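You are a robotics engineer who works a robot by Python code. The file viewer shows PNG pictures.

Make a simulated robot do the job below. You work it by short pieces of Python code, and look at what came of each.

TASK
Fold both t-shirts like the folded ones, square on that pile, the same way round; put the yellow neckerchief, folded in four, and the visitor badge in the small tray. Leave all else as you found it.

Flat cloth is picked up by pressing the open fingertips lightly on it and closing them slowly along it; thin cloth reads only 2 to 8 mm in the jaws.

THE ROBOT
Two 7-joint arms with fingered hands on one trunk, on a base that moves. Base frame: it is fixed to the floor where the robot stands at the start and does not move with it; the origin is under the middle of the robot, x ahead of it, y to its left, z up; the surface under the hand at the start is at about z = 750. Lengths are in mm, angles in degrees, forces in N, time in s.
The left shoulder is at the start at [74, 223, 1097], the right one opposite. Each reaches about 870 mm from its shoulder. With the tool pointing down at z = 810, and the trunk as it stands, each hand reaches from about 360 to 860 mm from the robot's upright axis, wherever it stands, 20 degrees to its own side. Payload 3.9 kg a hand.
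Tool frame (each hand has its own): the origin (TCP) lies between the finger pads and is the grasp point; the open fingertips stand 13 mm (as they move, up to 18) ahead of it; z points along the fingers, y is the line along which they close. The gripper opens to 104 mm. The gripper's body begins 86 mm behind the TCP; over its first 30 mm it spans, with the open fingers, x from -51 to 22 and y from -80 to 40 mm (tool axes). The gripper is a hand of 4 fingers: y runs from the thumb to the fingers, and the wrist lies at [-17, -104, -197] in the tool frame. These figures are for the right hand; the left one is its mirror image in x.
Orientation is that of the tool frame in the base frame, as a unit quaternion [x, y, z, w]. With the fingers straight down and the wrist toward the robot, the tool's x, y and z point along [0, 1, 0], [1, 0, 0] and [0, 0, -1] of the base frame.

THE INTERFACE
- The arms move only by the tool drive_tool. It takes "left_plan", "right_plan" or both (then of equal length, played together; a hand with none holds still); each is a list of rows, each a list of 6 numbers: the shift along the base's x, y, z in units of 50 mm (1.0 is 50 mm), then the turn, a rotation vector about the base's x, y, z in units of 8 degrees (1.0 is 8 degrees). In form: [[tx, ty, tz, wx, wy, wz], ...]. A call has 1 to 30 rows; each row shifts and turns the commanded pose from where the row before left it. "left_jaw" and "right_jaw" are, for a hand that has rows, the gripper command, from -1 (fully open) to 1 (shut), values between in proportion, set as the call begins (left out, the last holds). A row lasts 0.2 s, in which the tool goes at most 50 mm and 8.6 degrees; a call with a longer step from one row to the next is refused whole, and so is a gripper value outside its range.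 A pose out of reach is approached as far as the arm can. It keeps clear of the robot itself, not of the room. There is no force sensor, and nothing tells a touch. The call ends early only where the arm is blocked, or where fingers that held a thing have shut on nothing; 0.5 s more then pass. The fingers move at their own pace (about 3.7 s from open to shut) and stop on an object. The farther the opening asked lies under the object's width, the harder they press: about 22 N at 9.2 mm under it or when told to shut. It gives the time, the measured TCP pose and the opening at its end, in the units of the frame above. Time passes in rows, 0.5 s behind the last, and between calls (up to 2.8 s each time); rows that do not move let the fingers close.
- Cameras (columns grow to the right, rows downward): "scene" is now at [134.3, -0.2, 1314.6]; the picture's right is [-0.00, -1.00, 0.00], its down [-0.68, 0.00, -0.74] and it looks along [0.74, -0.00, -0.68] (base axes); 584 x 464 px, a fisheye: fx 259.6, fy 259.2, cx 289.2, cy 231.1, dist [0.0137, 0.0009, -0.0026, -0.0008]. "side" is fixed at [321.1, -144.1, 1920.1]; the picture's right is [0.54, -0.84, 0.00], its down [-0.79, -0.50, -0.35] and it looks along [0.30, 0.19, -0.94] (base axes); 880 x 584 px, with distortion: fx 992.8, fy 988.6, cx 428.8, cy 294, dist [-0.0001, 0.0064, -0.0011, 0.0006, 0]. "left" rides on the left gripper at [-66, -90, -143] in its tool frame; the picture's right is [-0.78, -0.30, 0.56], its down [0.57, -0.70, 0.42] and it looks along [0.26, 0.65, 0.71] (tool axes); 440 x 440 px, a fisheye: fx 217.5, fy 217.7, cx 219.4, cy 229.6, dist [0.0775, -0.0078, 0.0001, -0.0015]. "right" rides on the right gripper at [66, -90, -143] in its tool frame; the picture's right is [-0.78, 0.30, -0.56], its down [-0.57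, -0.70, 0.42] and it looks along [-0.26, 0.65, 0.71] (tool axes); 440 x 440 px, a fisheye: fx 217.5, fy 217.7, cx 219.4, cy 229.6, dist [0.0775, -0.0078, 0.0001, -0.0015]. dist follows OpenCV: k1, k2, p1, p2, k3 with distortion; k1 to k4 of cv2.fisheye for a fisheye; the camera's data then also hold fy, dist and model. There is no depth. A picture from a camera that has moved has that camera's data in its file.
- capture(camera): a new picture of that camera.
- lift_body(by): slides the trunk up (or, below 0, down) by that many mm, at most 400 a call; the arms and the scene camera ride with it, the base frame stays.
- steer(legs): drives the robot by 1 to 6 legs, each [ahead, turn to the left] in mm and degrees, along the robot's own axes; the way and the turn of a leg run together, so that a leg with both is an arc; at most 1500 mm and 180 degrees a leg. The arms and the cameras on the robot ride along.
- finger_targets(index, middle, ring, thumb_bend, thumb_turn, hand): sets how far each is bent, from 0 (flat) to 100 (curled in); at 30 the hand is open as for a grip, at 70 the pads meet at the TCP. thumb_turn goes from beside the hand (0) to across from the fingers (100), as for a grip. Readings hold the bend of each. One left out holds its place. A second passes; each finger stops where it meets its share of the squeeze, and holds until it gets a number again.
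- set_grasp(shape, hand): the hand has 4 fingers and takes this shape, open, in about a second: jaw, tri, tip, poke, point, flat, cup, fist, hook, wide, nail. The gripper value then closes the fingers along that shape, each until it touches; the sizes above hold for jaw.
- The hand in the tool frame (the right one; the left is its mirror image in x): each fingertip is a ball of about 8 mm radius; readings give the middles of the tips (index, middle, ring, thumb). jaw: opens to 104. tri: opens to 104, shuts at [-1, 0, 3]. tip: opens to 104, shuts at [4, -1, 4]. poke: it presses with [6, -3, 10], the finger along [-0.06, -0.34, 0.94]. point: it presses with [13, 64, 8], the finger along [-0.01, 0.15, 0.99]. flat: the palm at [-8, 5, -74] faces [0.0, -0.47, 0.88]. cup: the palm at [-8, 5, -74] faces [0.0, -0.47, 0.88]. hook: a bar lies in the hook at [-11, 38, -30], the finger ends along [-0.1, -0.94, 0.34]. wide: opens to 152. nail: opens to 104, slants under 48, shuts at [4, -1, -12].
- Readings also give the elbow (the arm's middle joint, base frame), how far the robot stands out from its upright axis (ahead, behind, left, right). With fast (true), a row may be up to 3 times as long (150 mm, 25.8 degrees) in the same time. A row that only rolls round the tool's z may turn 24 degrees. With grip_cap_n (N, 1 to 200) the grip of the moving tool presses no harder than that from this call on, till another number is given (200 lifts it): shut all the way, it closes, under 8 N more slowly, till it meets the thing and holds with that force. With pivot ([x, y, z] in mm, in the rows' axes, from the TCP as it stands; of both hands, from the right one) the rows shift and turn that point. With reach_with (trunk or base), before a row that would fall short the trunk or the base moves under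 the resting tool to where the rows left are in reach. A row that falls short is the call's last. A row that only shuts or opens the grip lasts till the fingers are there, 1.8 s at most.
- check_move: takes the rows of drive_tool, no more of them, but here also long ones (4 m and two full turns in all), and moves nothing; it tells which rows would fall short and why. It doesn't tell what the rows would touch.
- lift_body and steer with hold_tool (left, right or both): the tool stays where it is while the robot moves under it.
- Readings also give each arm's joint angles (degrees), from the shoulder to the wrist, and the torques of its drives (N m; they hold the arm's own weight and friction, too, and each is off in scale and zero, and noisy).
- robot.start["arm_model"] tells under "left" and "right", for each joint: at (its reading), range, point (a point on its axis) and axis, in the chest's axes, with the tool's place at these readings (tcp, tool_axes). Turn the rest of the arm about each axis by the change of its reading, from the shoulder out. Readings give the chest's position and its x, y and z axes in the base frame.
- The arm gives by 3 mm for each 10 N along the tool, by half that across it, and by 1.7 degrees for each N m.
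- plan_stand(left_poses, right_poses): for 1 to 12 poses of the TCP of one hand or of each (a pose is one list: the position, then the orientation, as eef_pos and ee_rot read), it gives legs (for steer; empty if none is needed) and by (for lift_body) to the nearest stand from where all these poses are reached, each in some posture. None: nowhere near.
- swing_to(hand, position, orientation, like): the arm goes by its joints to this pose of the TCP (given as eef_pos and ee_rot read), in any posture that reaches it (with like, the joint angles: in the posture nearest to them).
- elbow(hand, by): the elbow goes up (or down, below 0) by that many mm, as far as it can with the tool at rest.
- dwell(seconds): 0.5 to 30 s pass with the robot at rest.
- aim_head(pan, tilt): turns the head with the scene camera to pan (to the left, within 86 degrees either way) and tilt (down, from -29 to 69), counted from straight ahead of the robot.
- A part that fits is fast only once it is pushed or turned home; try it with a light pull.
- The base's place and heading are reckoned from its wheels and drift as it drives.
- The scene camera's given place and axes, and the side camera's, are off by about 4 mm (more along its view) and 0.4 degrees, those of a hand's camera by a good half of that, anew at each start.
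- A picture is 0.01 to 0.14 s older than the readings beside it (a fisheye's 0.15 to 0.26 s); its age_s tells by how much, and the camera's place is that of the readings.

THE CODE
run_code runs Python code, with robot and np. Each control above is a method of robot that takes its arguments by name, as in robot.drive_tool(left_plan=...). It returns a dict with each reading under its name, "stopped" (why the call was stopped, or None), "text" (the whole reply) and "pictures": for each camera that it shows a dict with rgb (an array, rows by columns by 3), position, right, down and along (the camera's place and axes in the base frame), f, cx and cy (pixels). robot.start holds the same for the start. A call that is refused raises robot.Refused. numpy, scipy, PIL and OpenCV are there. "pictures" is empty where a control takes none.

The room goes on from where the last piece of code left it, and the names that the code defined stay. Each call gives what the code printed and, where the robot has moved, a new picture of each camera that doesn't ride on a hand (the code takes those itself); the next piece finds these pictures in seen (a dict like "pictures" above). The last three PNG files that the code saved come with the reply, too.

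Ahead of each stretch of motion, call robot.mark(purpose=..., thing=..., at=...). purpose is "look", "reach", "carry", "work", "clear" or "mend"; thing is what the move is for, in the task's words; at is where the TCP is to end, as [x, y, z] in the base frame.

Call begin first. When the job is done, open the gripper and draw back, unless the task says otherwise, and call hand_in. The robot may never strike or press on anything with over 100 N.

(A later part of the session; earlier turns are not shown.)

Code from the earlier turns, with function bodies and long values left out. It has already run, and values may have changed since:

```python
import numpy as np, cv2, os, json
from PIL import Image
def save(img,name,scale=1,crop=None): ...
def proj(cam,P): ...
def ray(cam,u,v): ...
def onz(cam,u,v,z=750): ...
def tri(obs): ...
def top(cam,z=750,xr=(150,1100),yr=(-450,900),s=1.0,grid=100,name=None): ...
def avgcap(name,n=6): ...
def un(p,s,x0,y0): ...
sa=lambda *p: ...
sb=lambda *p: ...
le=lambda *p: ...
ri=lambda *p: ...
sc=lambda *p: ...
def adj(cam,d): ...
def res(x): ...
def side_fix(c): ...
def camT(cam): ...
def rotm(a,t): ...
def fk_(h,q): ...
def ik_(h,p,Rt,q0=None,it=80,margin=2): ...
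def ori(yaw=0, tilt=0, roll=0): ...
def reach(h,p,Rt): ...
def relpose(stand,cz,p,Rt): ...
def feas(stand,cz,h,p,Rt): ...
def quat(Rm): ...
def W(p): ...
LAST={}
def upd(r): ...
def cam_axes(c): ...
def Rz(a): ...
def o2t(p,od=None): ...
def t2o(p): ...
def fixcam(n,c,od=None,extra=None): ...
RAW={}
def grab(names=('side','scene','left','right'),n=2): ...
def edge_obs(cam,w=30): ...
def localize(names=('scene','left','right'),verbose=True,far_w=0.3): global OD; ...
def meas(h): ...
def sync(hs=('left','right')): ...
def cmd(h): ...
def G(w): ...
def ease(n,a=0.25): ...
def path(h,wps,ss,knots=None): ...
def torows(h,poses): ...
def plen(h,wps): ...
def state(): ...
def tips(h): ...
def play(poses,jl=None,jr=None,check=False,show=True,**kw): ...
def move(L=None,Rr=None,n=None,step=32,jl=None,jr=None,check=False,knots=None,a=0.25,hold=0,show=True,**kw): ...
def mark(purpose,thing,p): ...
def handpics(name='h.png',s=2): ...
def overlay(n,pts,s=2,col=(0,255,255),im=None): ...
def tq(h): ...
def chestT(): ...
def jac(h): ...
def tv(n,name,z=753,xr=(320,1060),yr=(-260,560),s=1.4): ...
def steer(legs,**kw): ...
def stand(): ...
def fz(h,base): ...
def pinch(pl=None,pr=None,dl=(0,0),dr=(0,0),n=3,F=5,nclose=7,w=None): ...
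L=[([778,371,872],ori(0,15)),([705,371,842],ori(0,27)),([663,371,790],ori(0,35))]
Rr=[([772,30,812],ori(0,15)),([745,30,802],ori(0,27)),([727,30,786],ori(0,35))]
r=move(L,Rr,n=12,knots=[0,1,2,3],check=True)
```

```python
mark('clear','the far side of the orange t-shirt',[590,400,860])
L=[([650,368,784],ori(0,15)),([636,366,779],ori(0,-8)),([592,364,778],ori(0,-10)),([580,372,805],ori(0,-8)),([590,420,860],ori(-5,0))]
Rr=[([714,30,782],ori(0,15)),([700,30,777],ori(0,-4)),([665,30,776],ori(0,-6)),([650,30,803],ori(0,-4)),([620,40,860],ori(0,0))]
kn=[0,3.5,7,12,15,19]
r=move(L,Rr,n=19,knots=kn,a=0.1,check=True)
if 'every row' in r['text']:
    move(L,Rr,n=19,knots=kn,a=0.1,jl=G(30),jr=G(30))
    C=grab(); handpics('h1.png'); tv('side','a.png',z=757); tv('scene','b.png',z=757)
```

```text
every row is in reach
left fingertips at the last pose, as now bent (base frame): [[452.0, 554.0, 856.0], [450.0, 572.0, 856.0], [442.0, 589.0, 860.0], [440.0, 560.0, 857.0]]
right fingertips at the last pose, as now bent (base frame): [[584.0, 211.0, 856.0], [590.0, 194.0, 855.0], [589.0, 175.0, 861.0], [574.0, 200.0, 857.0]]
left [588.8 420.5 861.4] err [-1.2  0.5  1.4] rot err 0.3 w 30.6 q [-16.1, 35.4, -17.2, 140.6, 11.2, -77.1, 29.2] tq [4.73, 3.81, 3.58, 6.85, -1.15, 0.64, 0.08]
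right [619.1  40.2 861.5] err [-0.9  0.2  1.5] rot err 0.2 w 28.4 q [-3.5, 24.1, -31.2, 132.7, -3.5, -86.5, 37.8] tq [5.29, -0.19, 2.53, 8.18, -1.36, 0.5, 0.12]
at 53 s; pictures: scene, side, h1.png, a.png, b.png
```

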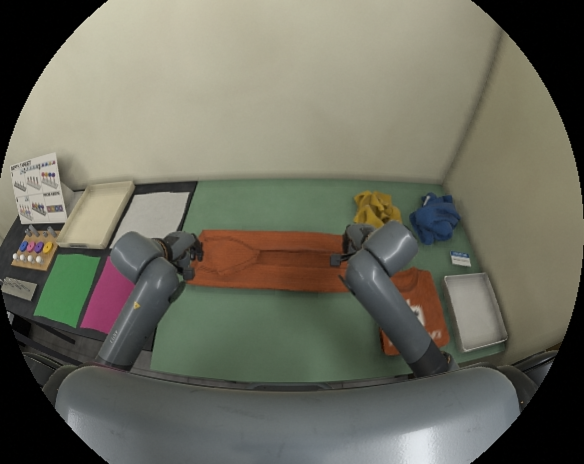

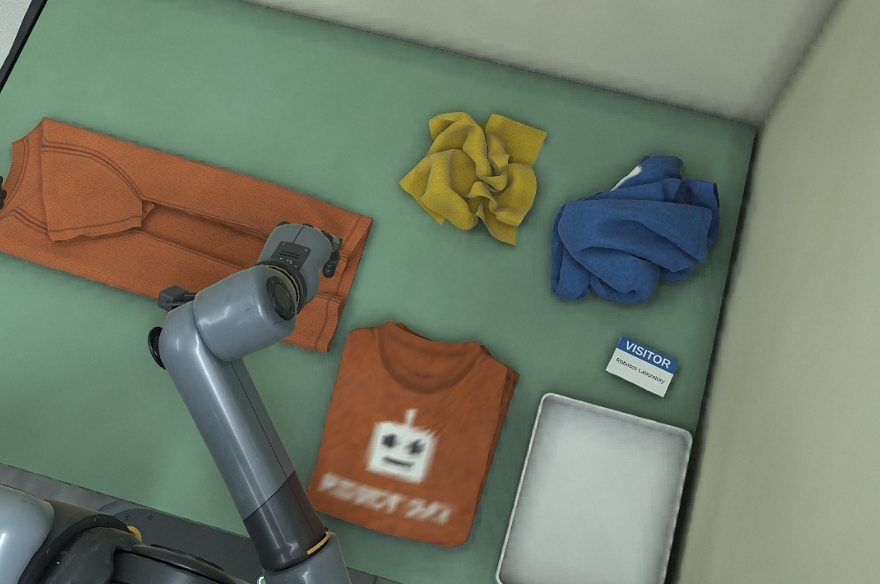

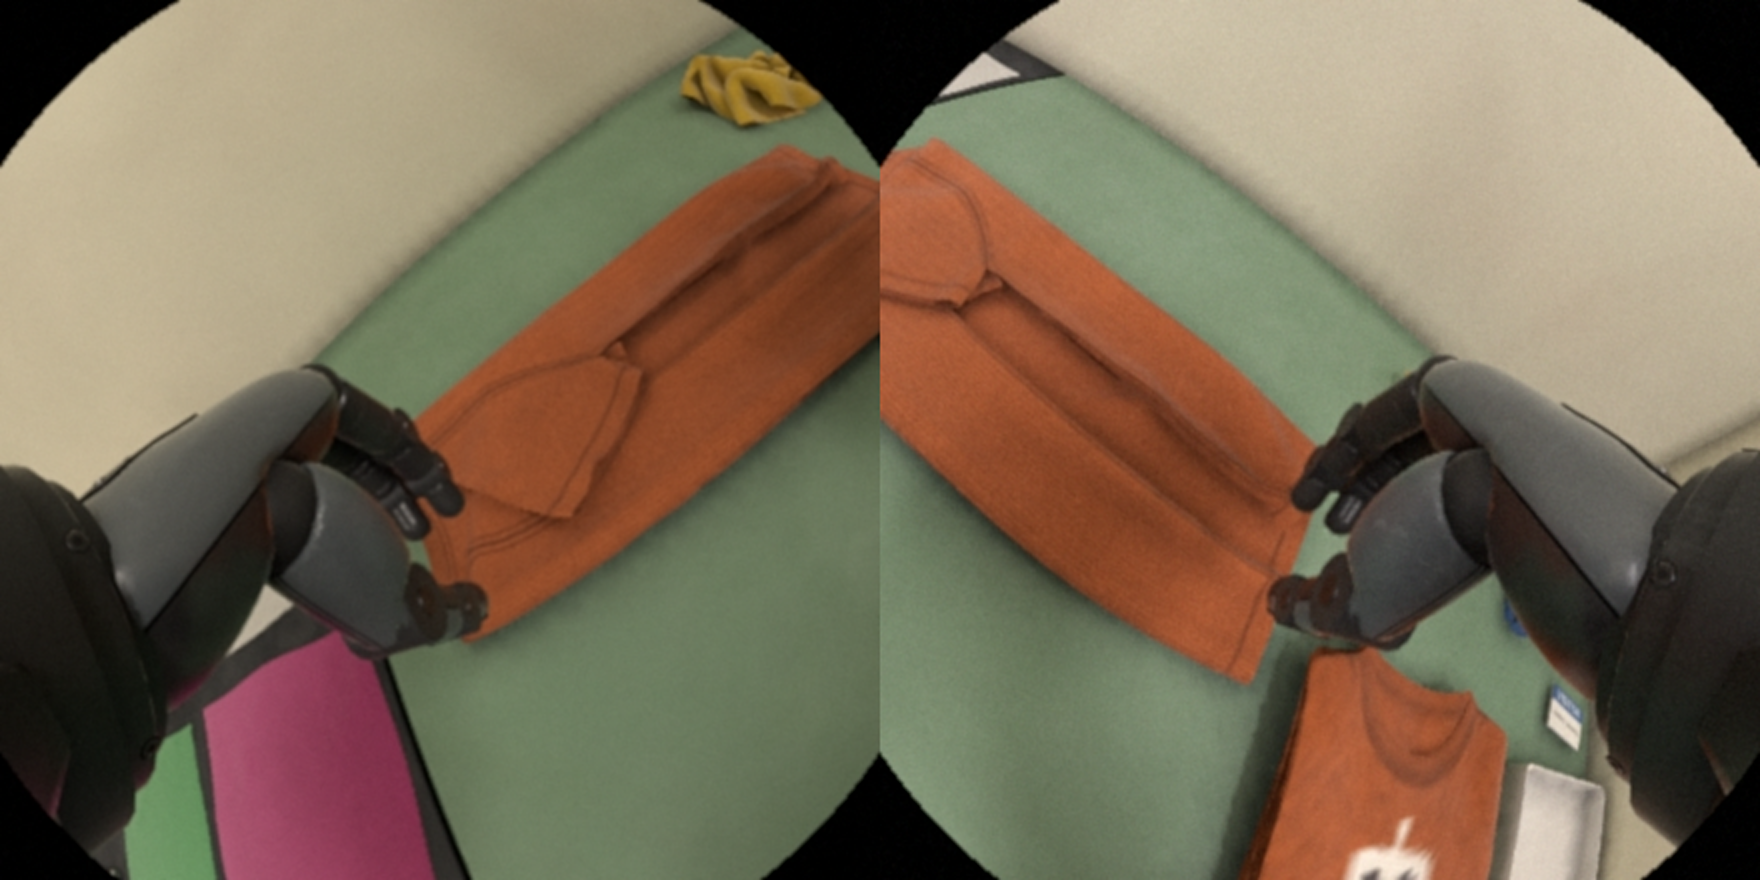

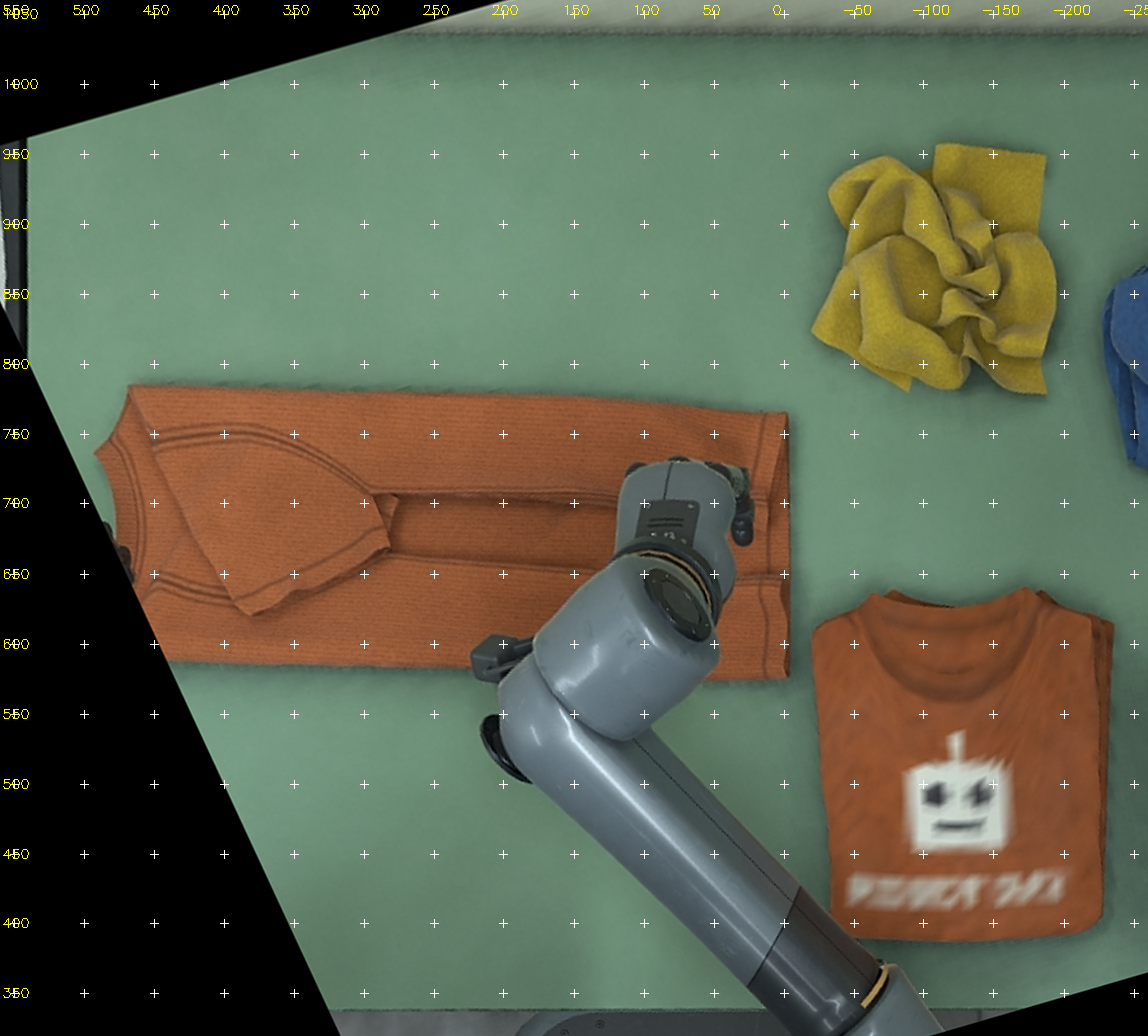

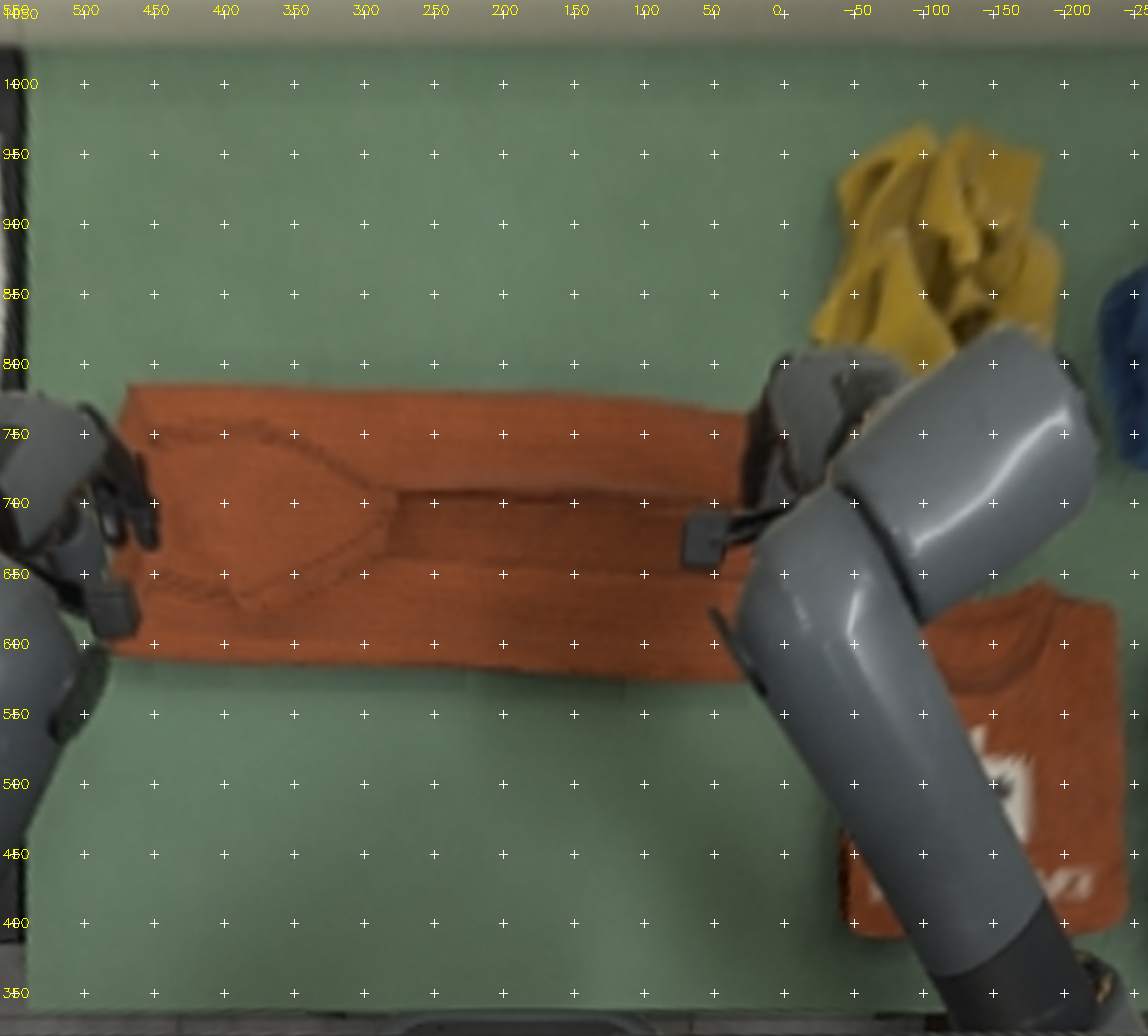

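```python
def yawmap(S,cz,h,p,tilt=0,yaws=range(-180,181,15)):
    return ''.join('#' if feas(S,cz,h,p,ori(y,tilt)) is not None else '.' for y in yaws)
print(' '*42+''.join('|' if y%90==0 else ' ' for y in range(-180,181,15)))
for S in([166,190,0],[166,190,-30]):
  for cz in(1187,1280):
    for h,p in(('left',[765,450,765]),('right',[612,450,765]),('left',[750,30,765]),('right',[598,30,765]),('left',[600,-50,800]),('right',[600,-205,800]),('left',[400,-50,1050]),('right',[400,-205,1050])):
        print('%-42s'%(f'{S} {cz} {h} {p}')[:42]+yawmap(S,cz,h,p))
```

```text
|     |     |     |     |
[166, 190, 0] 1187 left [765, 450, 765]   ....###################..
[166, 190, 0] 1187 right [612, 450, 765]  ...........##########....
[166, 190, 0] 1187 left [750, 30, 765]    ......#########..........
[166, 190, 0] 1187 right [598, 30, 765]   ##...####################
[166, 190, 0] 1187 left [600, -50, 800]   ..#############..........
[166, 190, 0] 1187 right [600, -205, 800] #########################
[166, 190, 0] 1187 left [400, -50, 1050]  ##################...####
[166, 190, 0] 1187 right [400, -205, 1050].............###########.
[166, 190, 0] 1280 left [765, 450, 765]   ......###############....
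[166, 190, 0] 1280 right [612, 450, 765]  .............#######.....
[166, 190, 0] 1280 left [750, 30, 765]    ........######...........
[166, 190, 0] 1280 right [598, 30, 765]   ##.######################
[166, 190, 0] 1280 left [600, -50, 800]   ....##########...........
[166, 190, 0] 1280 right [600, -205, 800] #########################
[166, 190, 0] 1280 left [400, -50, 1050]  ###########....##......##
[166, 190, 0] 1280 right [400, -205, 1050]#...........####.########
[166, 190, -30] 1187 left [765, 450, 765] #########################
[166, 190, -30] 1187 right [612, 450, 765].........................
[166, 190, -30] 1187 left [750, 30, 765]  ####################....#
[166, 190, -30] 1187 right [598, 30, 765] ......##################.
[166, 190, -30] 1187 left [600, -50, 800] ################.....####
[166, 190, -30] 1187 right [600, -205, 800#..######################
[166, 190, -30] 1187 left [400, -50, 1050]#######...#######...#####
[166, 190, -30] 1187 right [400, -205, 105...##........###########.
[166, 190, -30] 1280 left [765, 450, 765] #########################
[166, 190, -30] 1280 right [612, 450, 765].........................
[166, 190, -30] 1280 left [750, 30, 765]  ...###############.......
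[166, 190, -30] 1280 right [598, 30, 765] ....##################...
[166, 190, -30] 1280 left [600, -50, 800] ###################..####
[166, 190, -30] 1280 right [600, -205, 800..##################.....
[166, 190, -30] 1280 left [400, -50, 1050]############...##...#####
[166, 190, -30] 1280 right [400, -205, 105......###.....##########.
at 53 s; pictures: none, as the robot has not moved
```

```python
def chk(L=None,Rr=None):
    a={}
    for h,w in(('left',L),('right',Rr)):
        if w is not None: a[h+'_plan']=torows(h,[(np.array(p,float),Q) for p,Q in w])[0]
    r=robot.check_move(**a); t=r['text'].split('\n'); print('\n'.join(x for x in t if 'fingertips' not in x)); return 'every row' in r['text']
L=[([700,450,850],ori(-50)),([765,443,800],ori(-90)),([765,443,765],ori(-90)),([765,470,775],ori(-90)),([762,270,970],ori(-90,-10)),([755,85,790],ori(-90,-30)),([755,30,780],ori(-90,-5))]
Rr=[([600,240,850],ori(50)),([607,443,800],ori(90)),([607,443,765],ori(90)),([607,470,775],ori(90)),([602,270,970],ori(90,15)),([595,85,790],ori(90,35)),([595,30,780],ori(90,-8))]
chk(L,Rr)
for yl in(-80,-70,-60):
    L2=L[:4]+[([762,270,970],ori(yl,-10)),([755,85,790],ori(yl,-25)),([755,30,780],ori(yl,-5))]
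    print(yl); chk(L2,Rr)
```

```text
every row is in reach
-80
every row is in reach
-70
every row is in reach
-60
every row is in reach
at 53 s; pictures: scene, side
```

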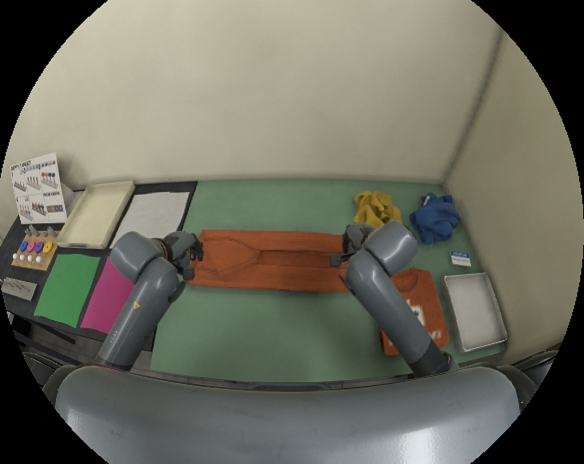

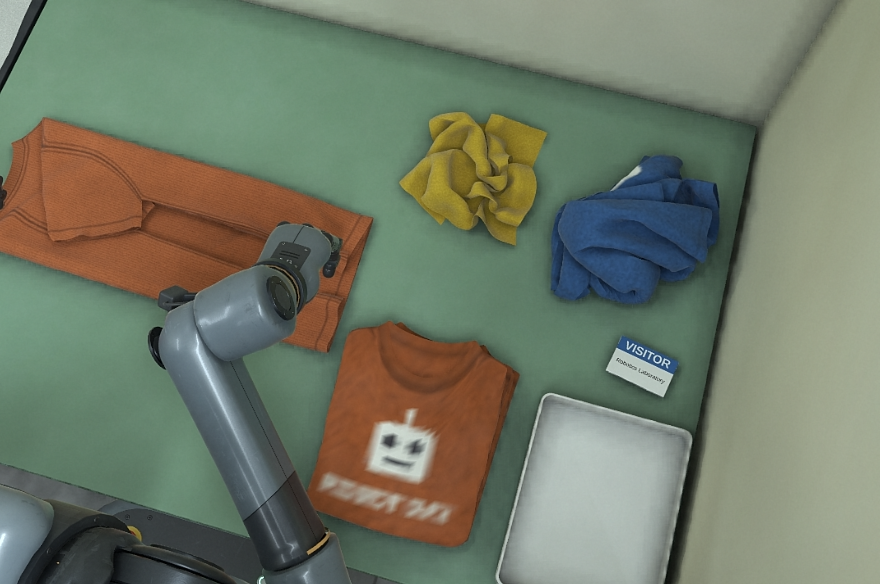

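```python
mark('reach','the shoulders of the orange t-shirt',[765,443,766])
L=[([700,445,850],ori(-50)),([763,443,815],ori(-86)),([765,443,790],ori(-90))]
Rr=[([600,240,850],ori(50)),([606,430,815],ori(86)),([607,443,790],ori(90))]
move(L,Rr,n=18,knots=[0,5,9,10],jl=G(38),jr=G(38))
C=grab(); print(tips('left'),tips('right'))
def tipview(name='h.png',z=756,extra=None):
    ims=[]
    for h in('left','right'):
        t=tips(h).copy(); t[:,2]=z; im=overlay(h,t,col=(255,255,0))
        if extra is not None: overlay(h,extra,col=(255,0,255),im=im)
        ims.append(im)
    Image.fromarray(np.hstack(ims)).save(name)
tipview()
Image.fromarray(np.hstack([top(C[n],z=756,xr=(540,840),yr=(300,560),s=2.2,grid=50) for n in('left','right','side')])).save('a.png')
```

```text
left [764.2 443.2 791.2] err [-0.8  0.2  1.2] rot err 0.1 w 36.7 q [36.4, 38.9, -23.9, 69.3, 83.8, -84.0, -76.5] tq [16.47, 7.33, 6.14, 5.03, 0.16, 0.16, 0.03]
right [606.1 442.6 791.4] err [-0.9 -0.4  1.4] rot err 0.3 w 35.3 q [49.4, 0.1, -65.0, 76.5, 54.6, -57.3, -16.6] tq [12.29, -4.09, 6.2, 7.04, -0.93, 0.71, 0.11]
[[755.46 415.57 787.16]
 [775.86 415.77 786.95]
 [796.76 417.38 790.24]
 [764.35 471.57 788.14]] [[596.85 469.02 787.4 ]
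 [616.54 470.06 787.52]
 [638.36 469.91 790.62]
 [605.77 414.34 788.34]]
at 57 s; pictures: scene, side, h.png, a.png
```

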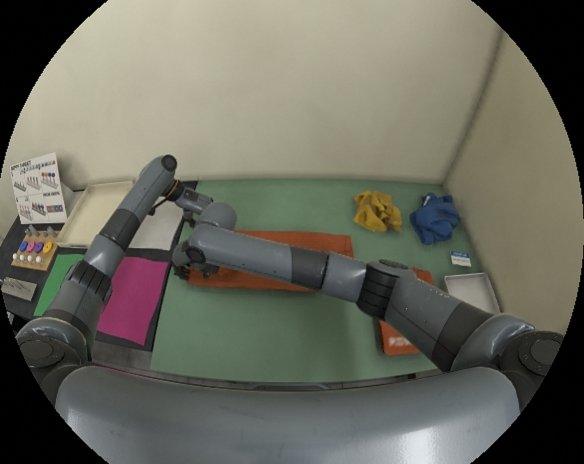

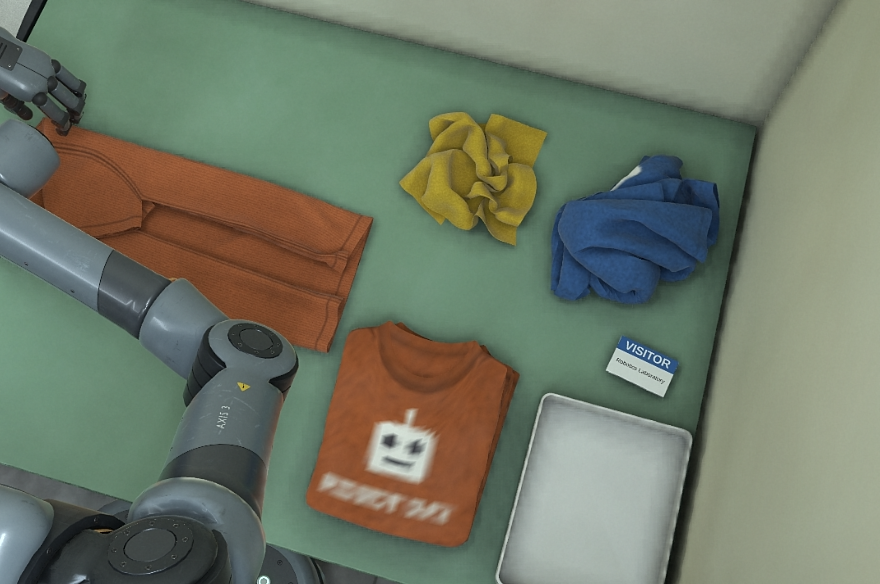

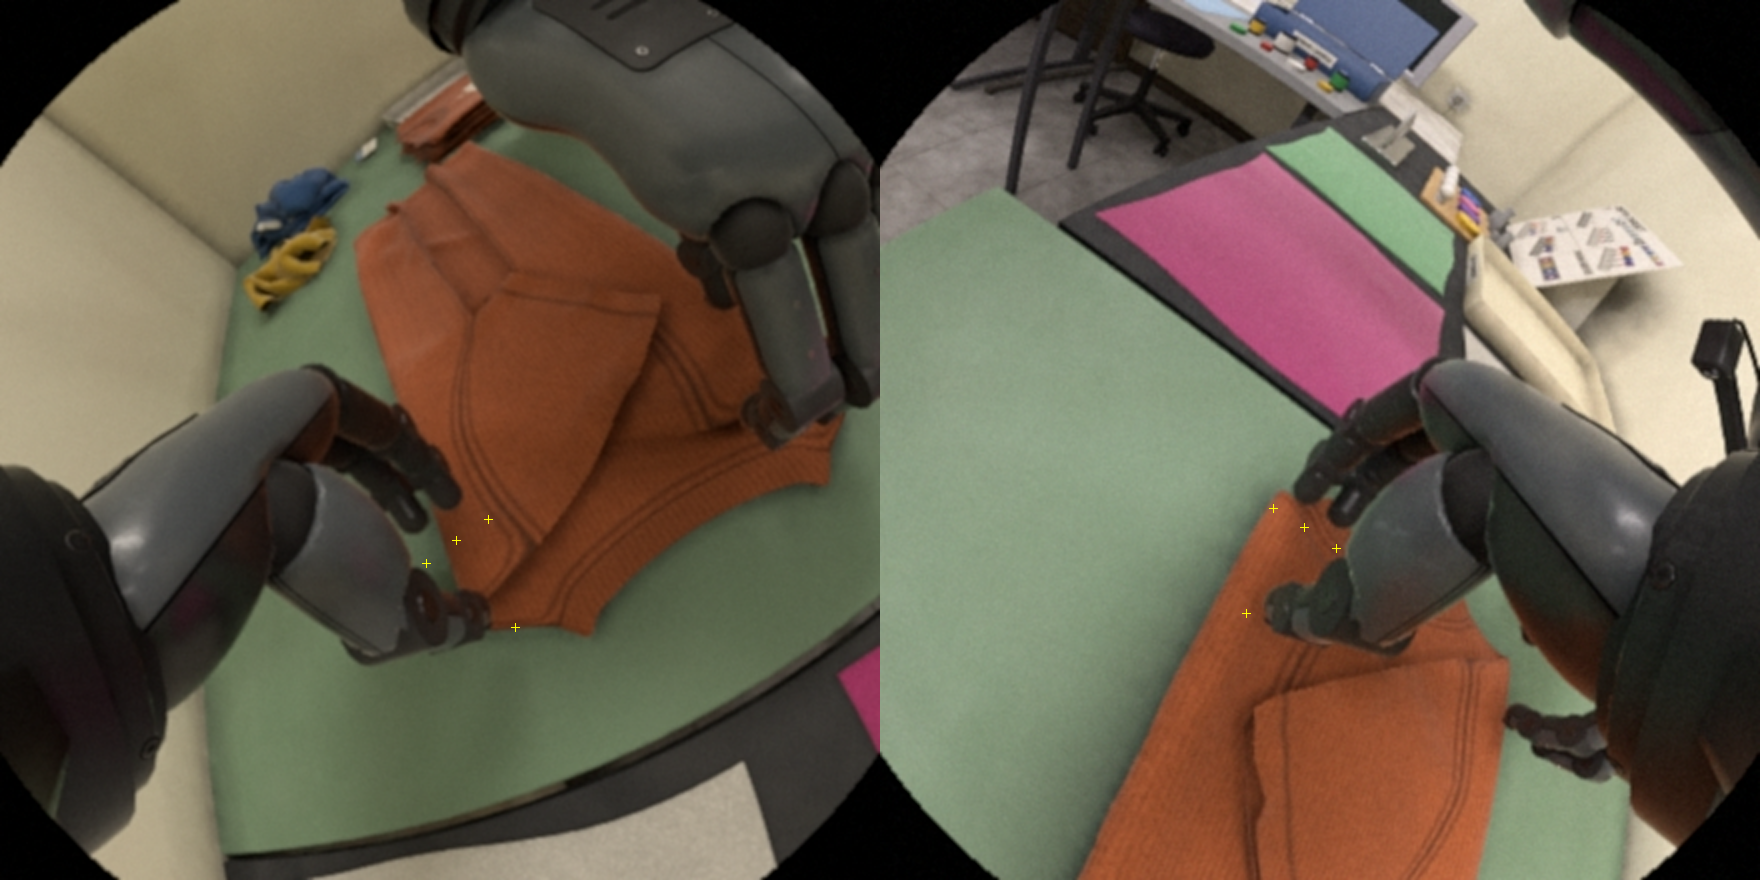

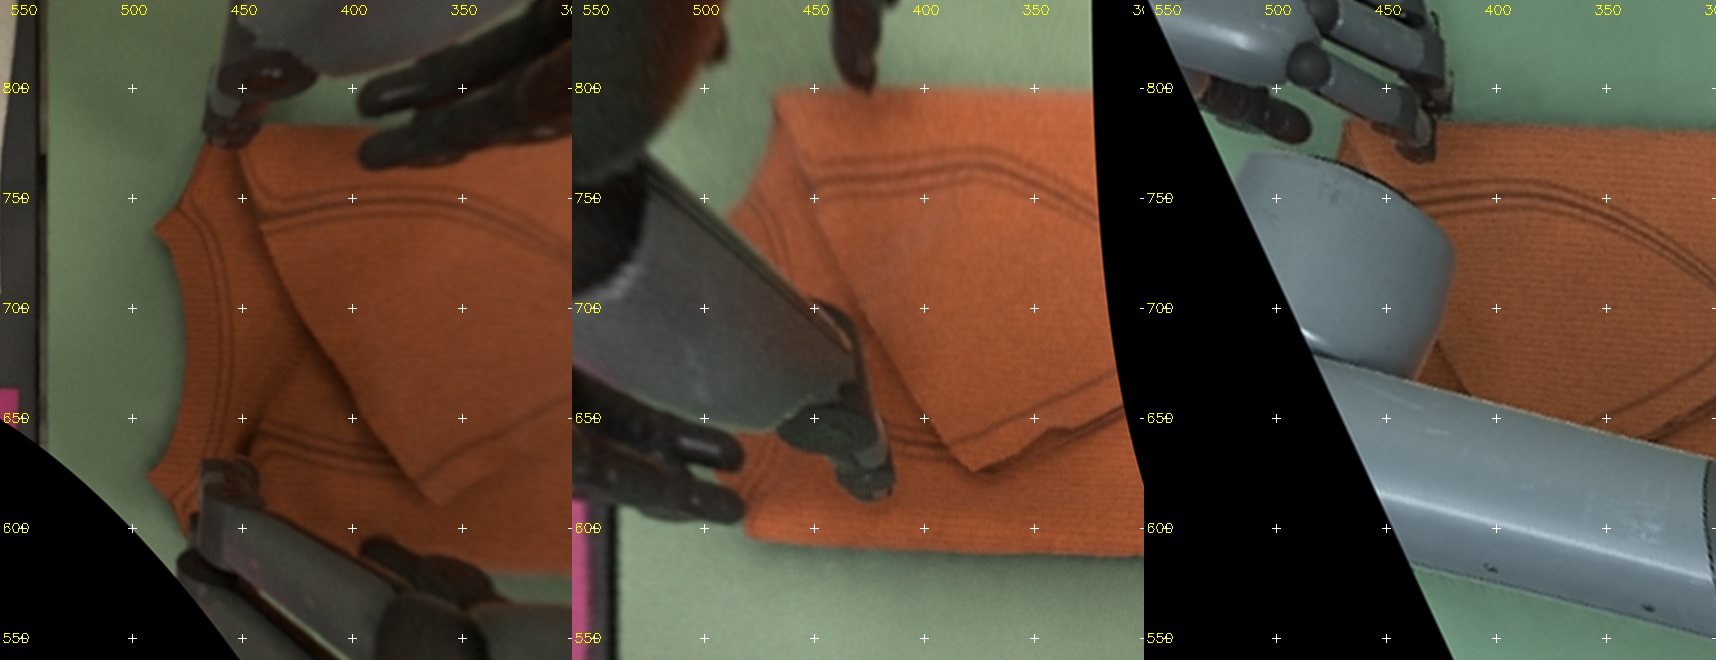

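```python
pinch([762,440,765],[610,446,765],(0,0),(0,0),n=4,nclose=8)
mark('work','fold the orange t-shirt in half',[755,85,790])
move([([762,470,776],None),([762,470,800],None),([762,440,838],None)],[([610,472,776],None),([610,472,800],None),([610,442,838],None)],n=9)
C=grab(); handpics('h1.png'); tv('side','a.png',z=757)
```

```text
left force 4.0 err z 1.2 dz -0.5 j 0.01
right force 3.2 err z 3.1 dz -0.9 j 0.09
left [760.5 439.9 766.7] err [-1.5 -0.1  2.2] rot err 0.2 w 0.0 q [35.8, 37.2, -24.8, 66.6, 82.9, -82.0, -78.7] tq [15.52, 7.74, 5.08, 4.46, -0.27, -0.03, 0.0]
right [608.3 447.  768.3] err [-1.7  1.   4.2] rot err 0.2 w 0.0 q [49.0, -2.0, -66.1, 71.2, 55.0, -54.2, -19.2] tq [10.1, -3.4, 3.86, 5.03, -0.77, 0.18, 0.01]
    [[-7.9, 5.6, 5.5], [11.1, 1.5, 4.6], [28.5, 0.8, 1.1], [0.0, -9.5, 3.7]]
    [[7.6, 2.8, 3.8], [-11.1, 2.8, 3.8], [-28.7, 0.7, 0.0], [-1.3, -13.8, 2.7]]
left [761.4 440.3 838.9] err [-0.6  0.3  0.9] rot err 0.0 w 0.0 q [36.2, 41.8, -21.6, 76.8, 85.2, -87.5, -70.5] tq [16.72, 7.53, 6.52, 4.85, 0.1, 0.19, 0.0]
right [609.6 441.5 839.3] err [-0.4 -0.5  1.3] rot err 0.2 w 0.0 q [60.5, 6.8, -70.6, 83.2, 63.5, -54.6, -8.2] tq [14.19, -2.36, 8.05, 5.39, -0.86, 0.62, 0.06]
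at 64 s; pictures: scene, side, h1.png, a.png
```

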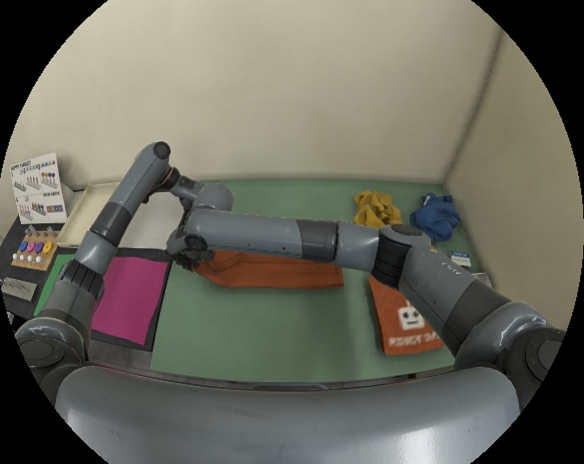

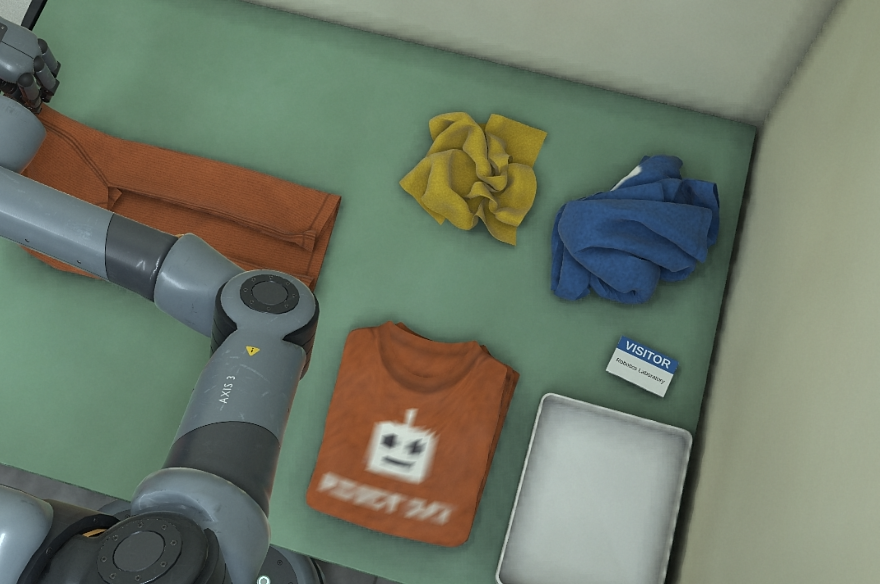

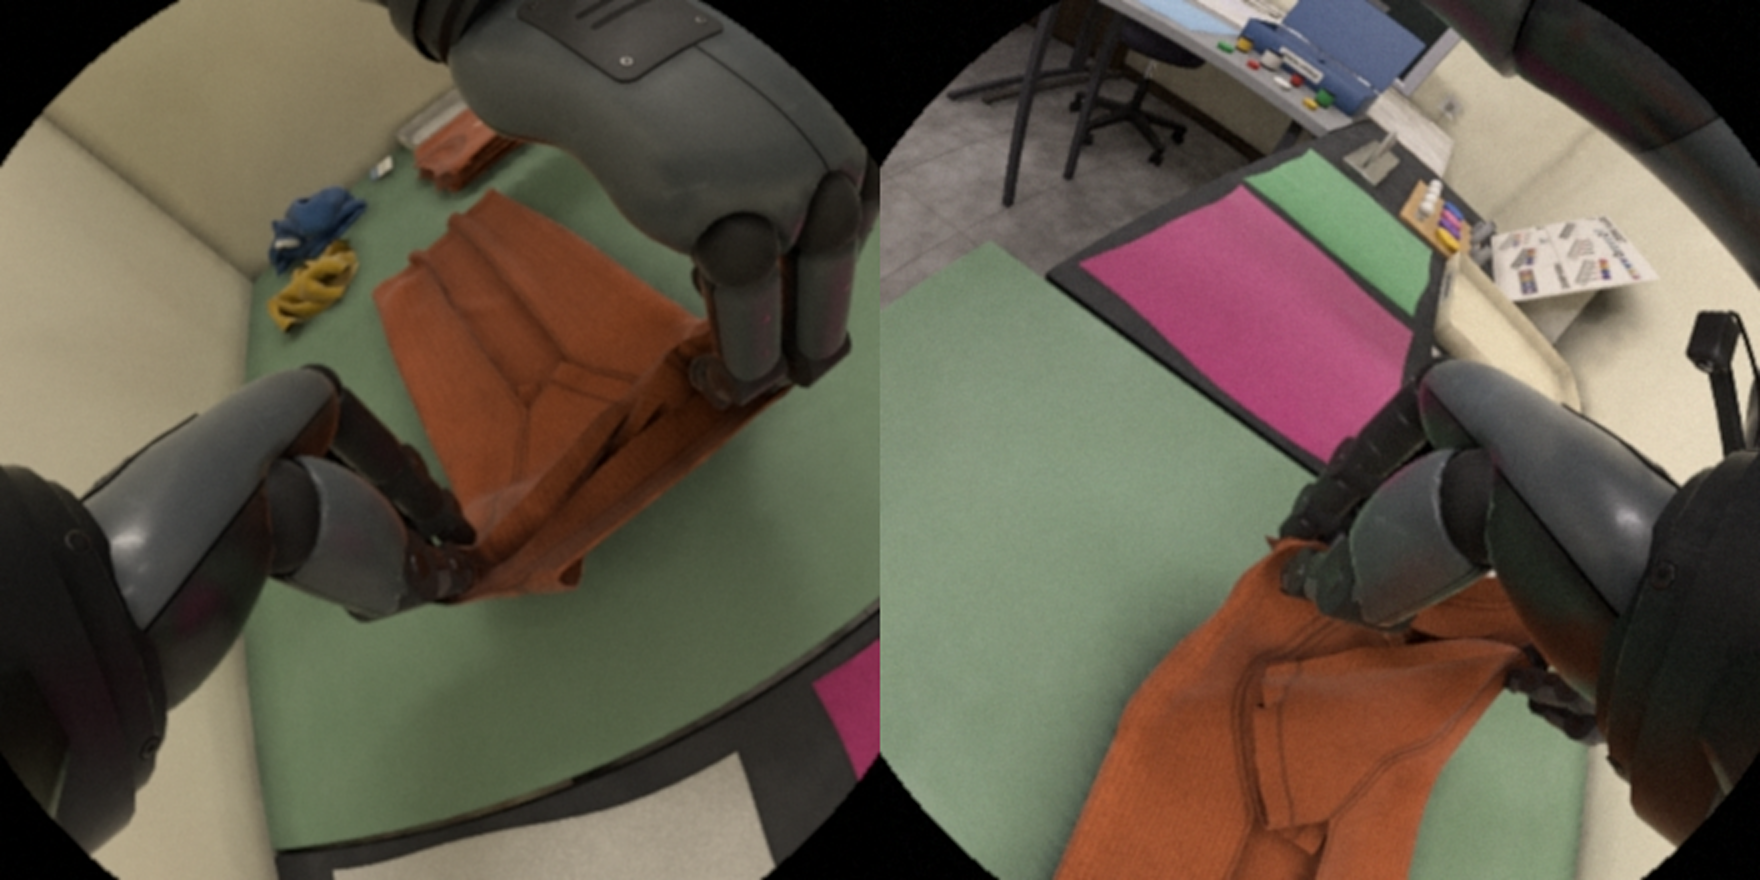

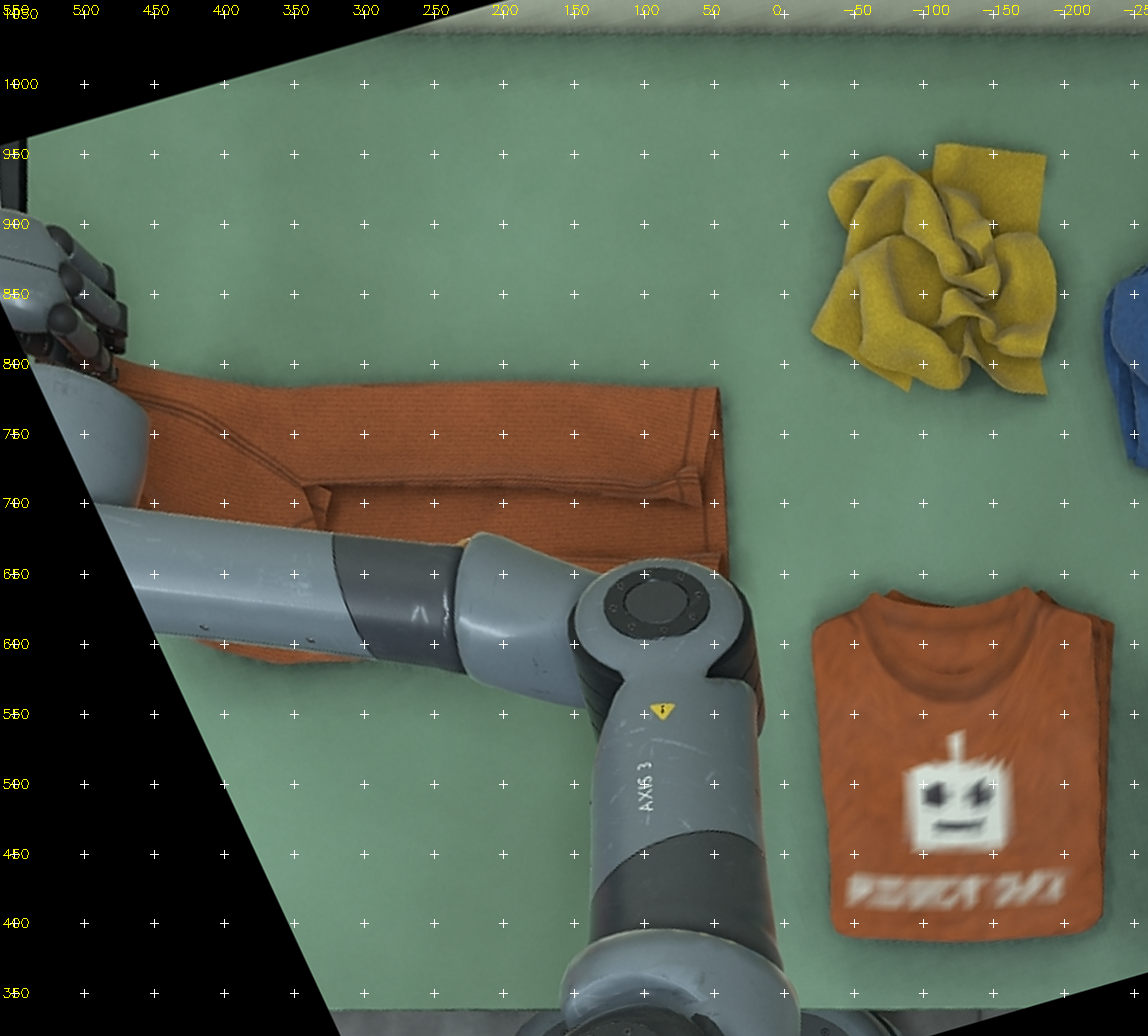

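```python
L=[([762,370,895],ori(-90,-4)),([762,285,936],ori(-90,-10)),([762,192,882],ori(-90,-20)),([763,107,796],ori(-90,-28))]
Rr=[([610,367,895],ori(90,6)),([610,278,938],ori(90,14)),([610,181,884],ori(90,25)),([611,94,796],ori(90,35))]
kn=[0,1,2,3.1,4.5]
r=move(L,Rr,n=22,knots=kn,check=True)
if 'every row' in r['text']:
    move(L,Rr,n=22,knots=kn)
    C=grab(); handpics('h1.png'); tv('side','a.png',z=765); tv('scene','b.png',z=765)
```

```text
every row is in reach
left fingertips at the last pose, as now bent (base frame): [[694.0, 303.0, 790.0], [711.0, 311.0, 792.0], [728.0, 315.0, 796.0], [697.0, 317.0, 798.0]]
right fingertips at the last pose, as now bent (base frame): [[550.0, 255.0, 796.0], [567.0, 260.0, 796.0], [585.0, 261.0, 798.0], [561.0, 243.0, 787.0]]
left [761.7 107.2 796.5] err [-1.3  0.2  0.5] rot err 0.3 w 0.0 q [67.7, -2.2, -59.2, 41.6, 63.4, -75.9, -38.6] tq [18.27, 2.12, 4.51, 3.99, -0.69, 0.19, 0.03]
right [609.8  93.4 797.7] err [-1.2 -0.6  1.7] rot err 0.2 w 0.0 q [12.2, 49.8, -29.6, 101.2, 120.4, -59.2, -83.6] tq [9.62, 5.54, 6.15, 6.27, 0.33, 0.08, 0.2]
at 69 s; pictures: scene, side, h1.png, a.png, b.png
```

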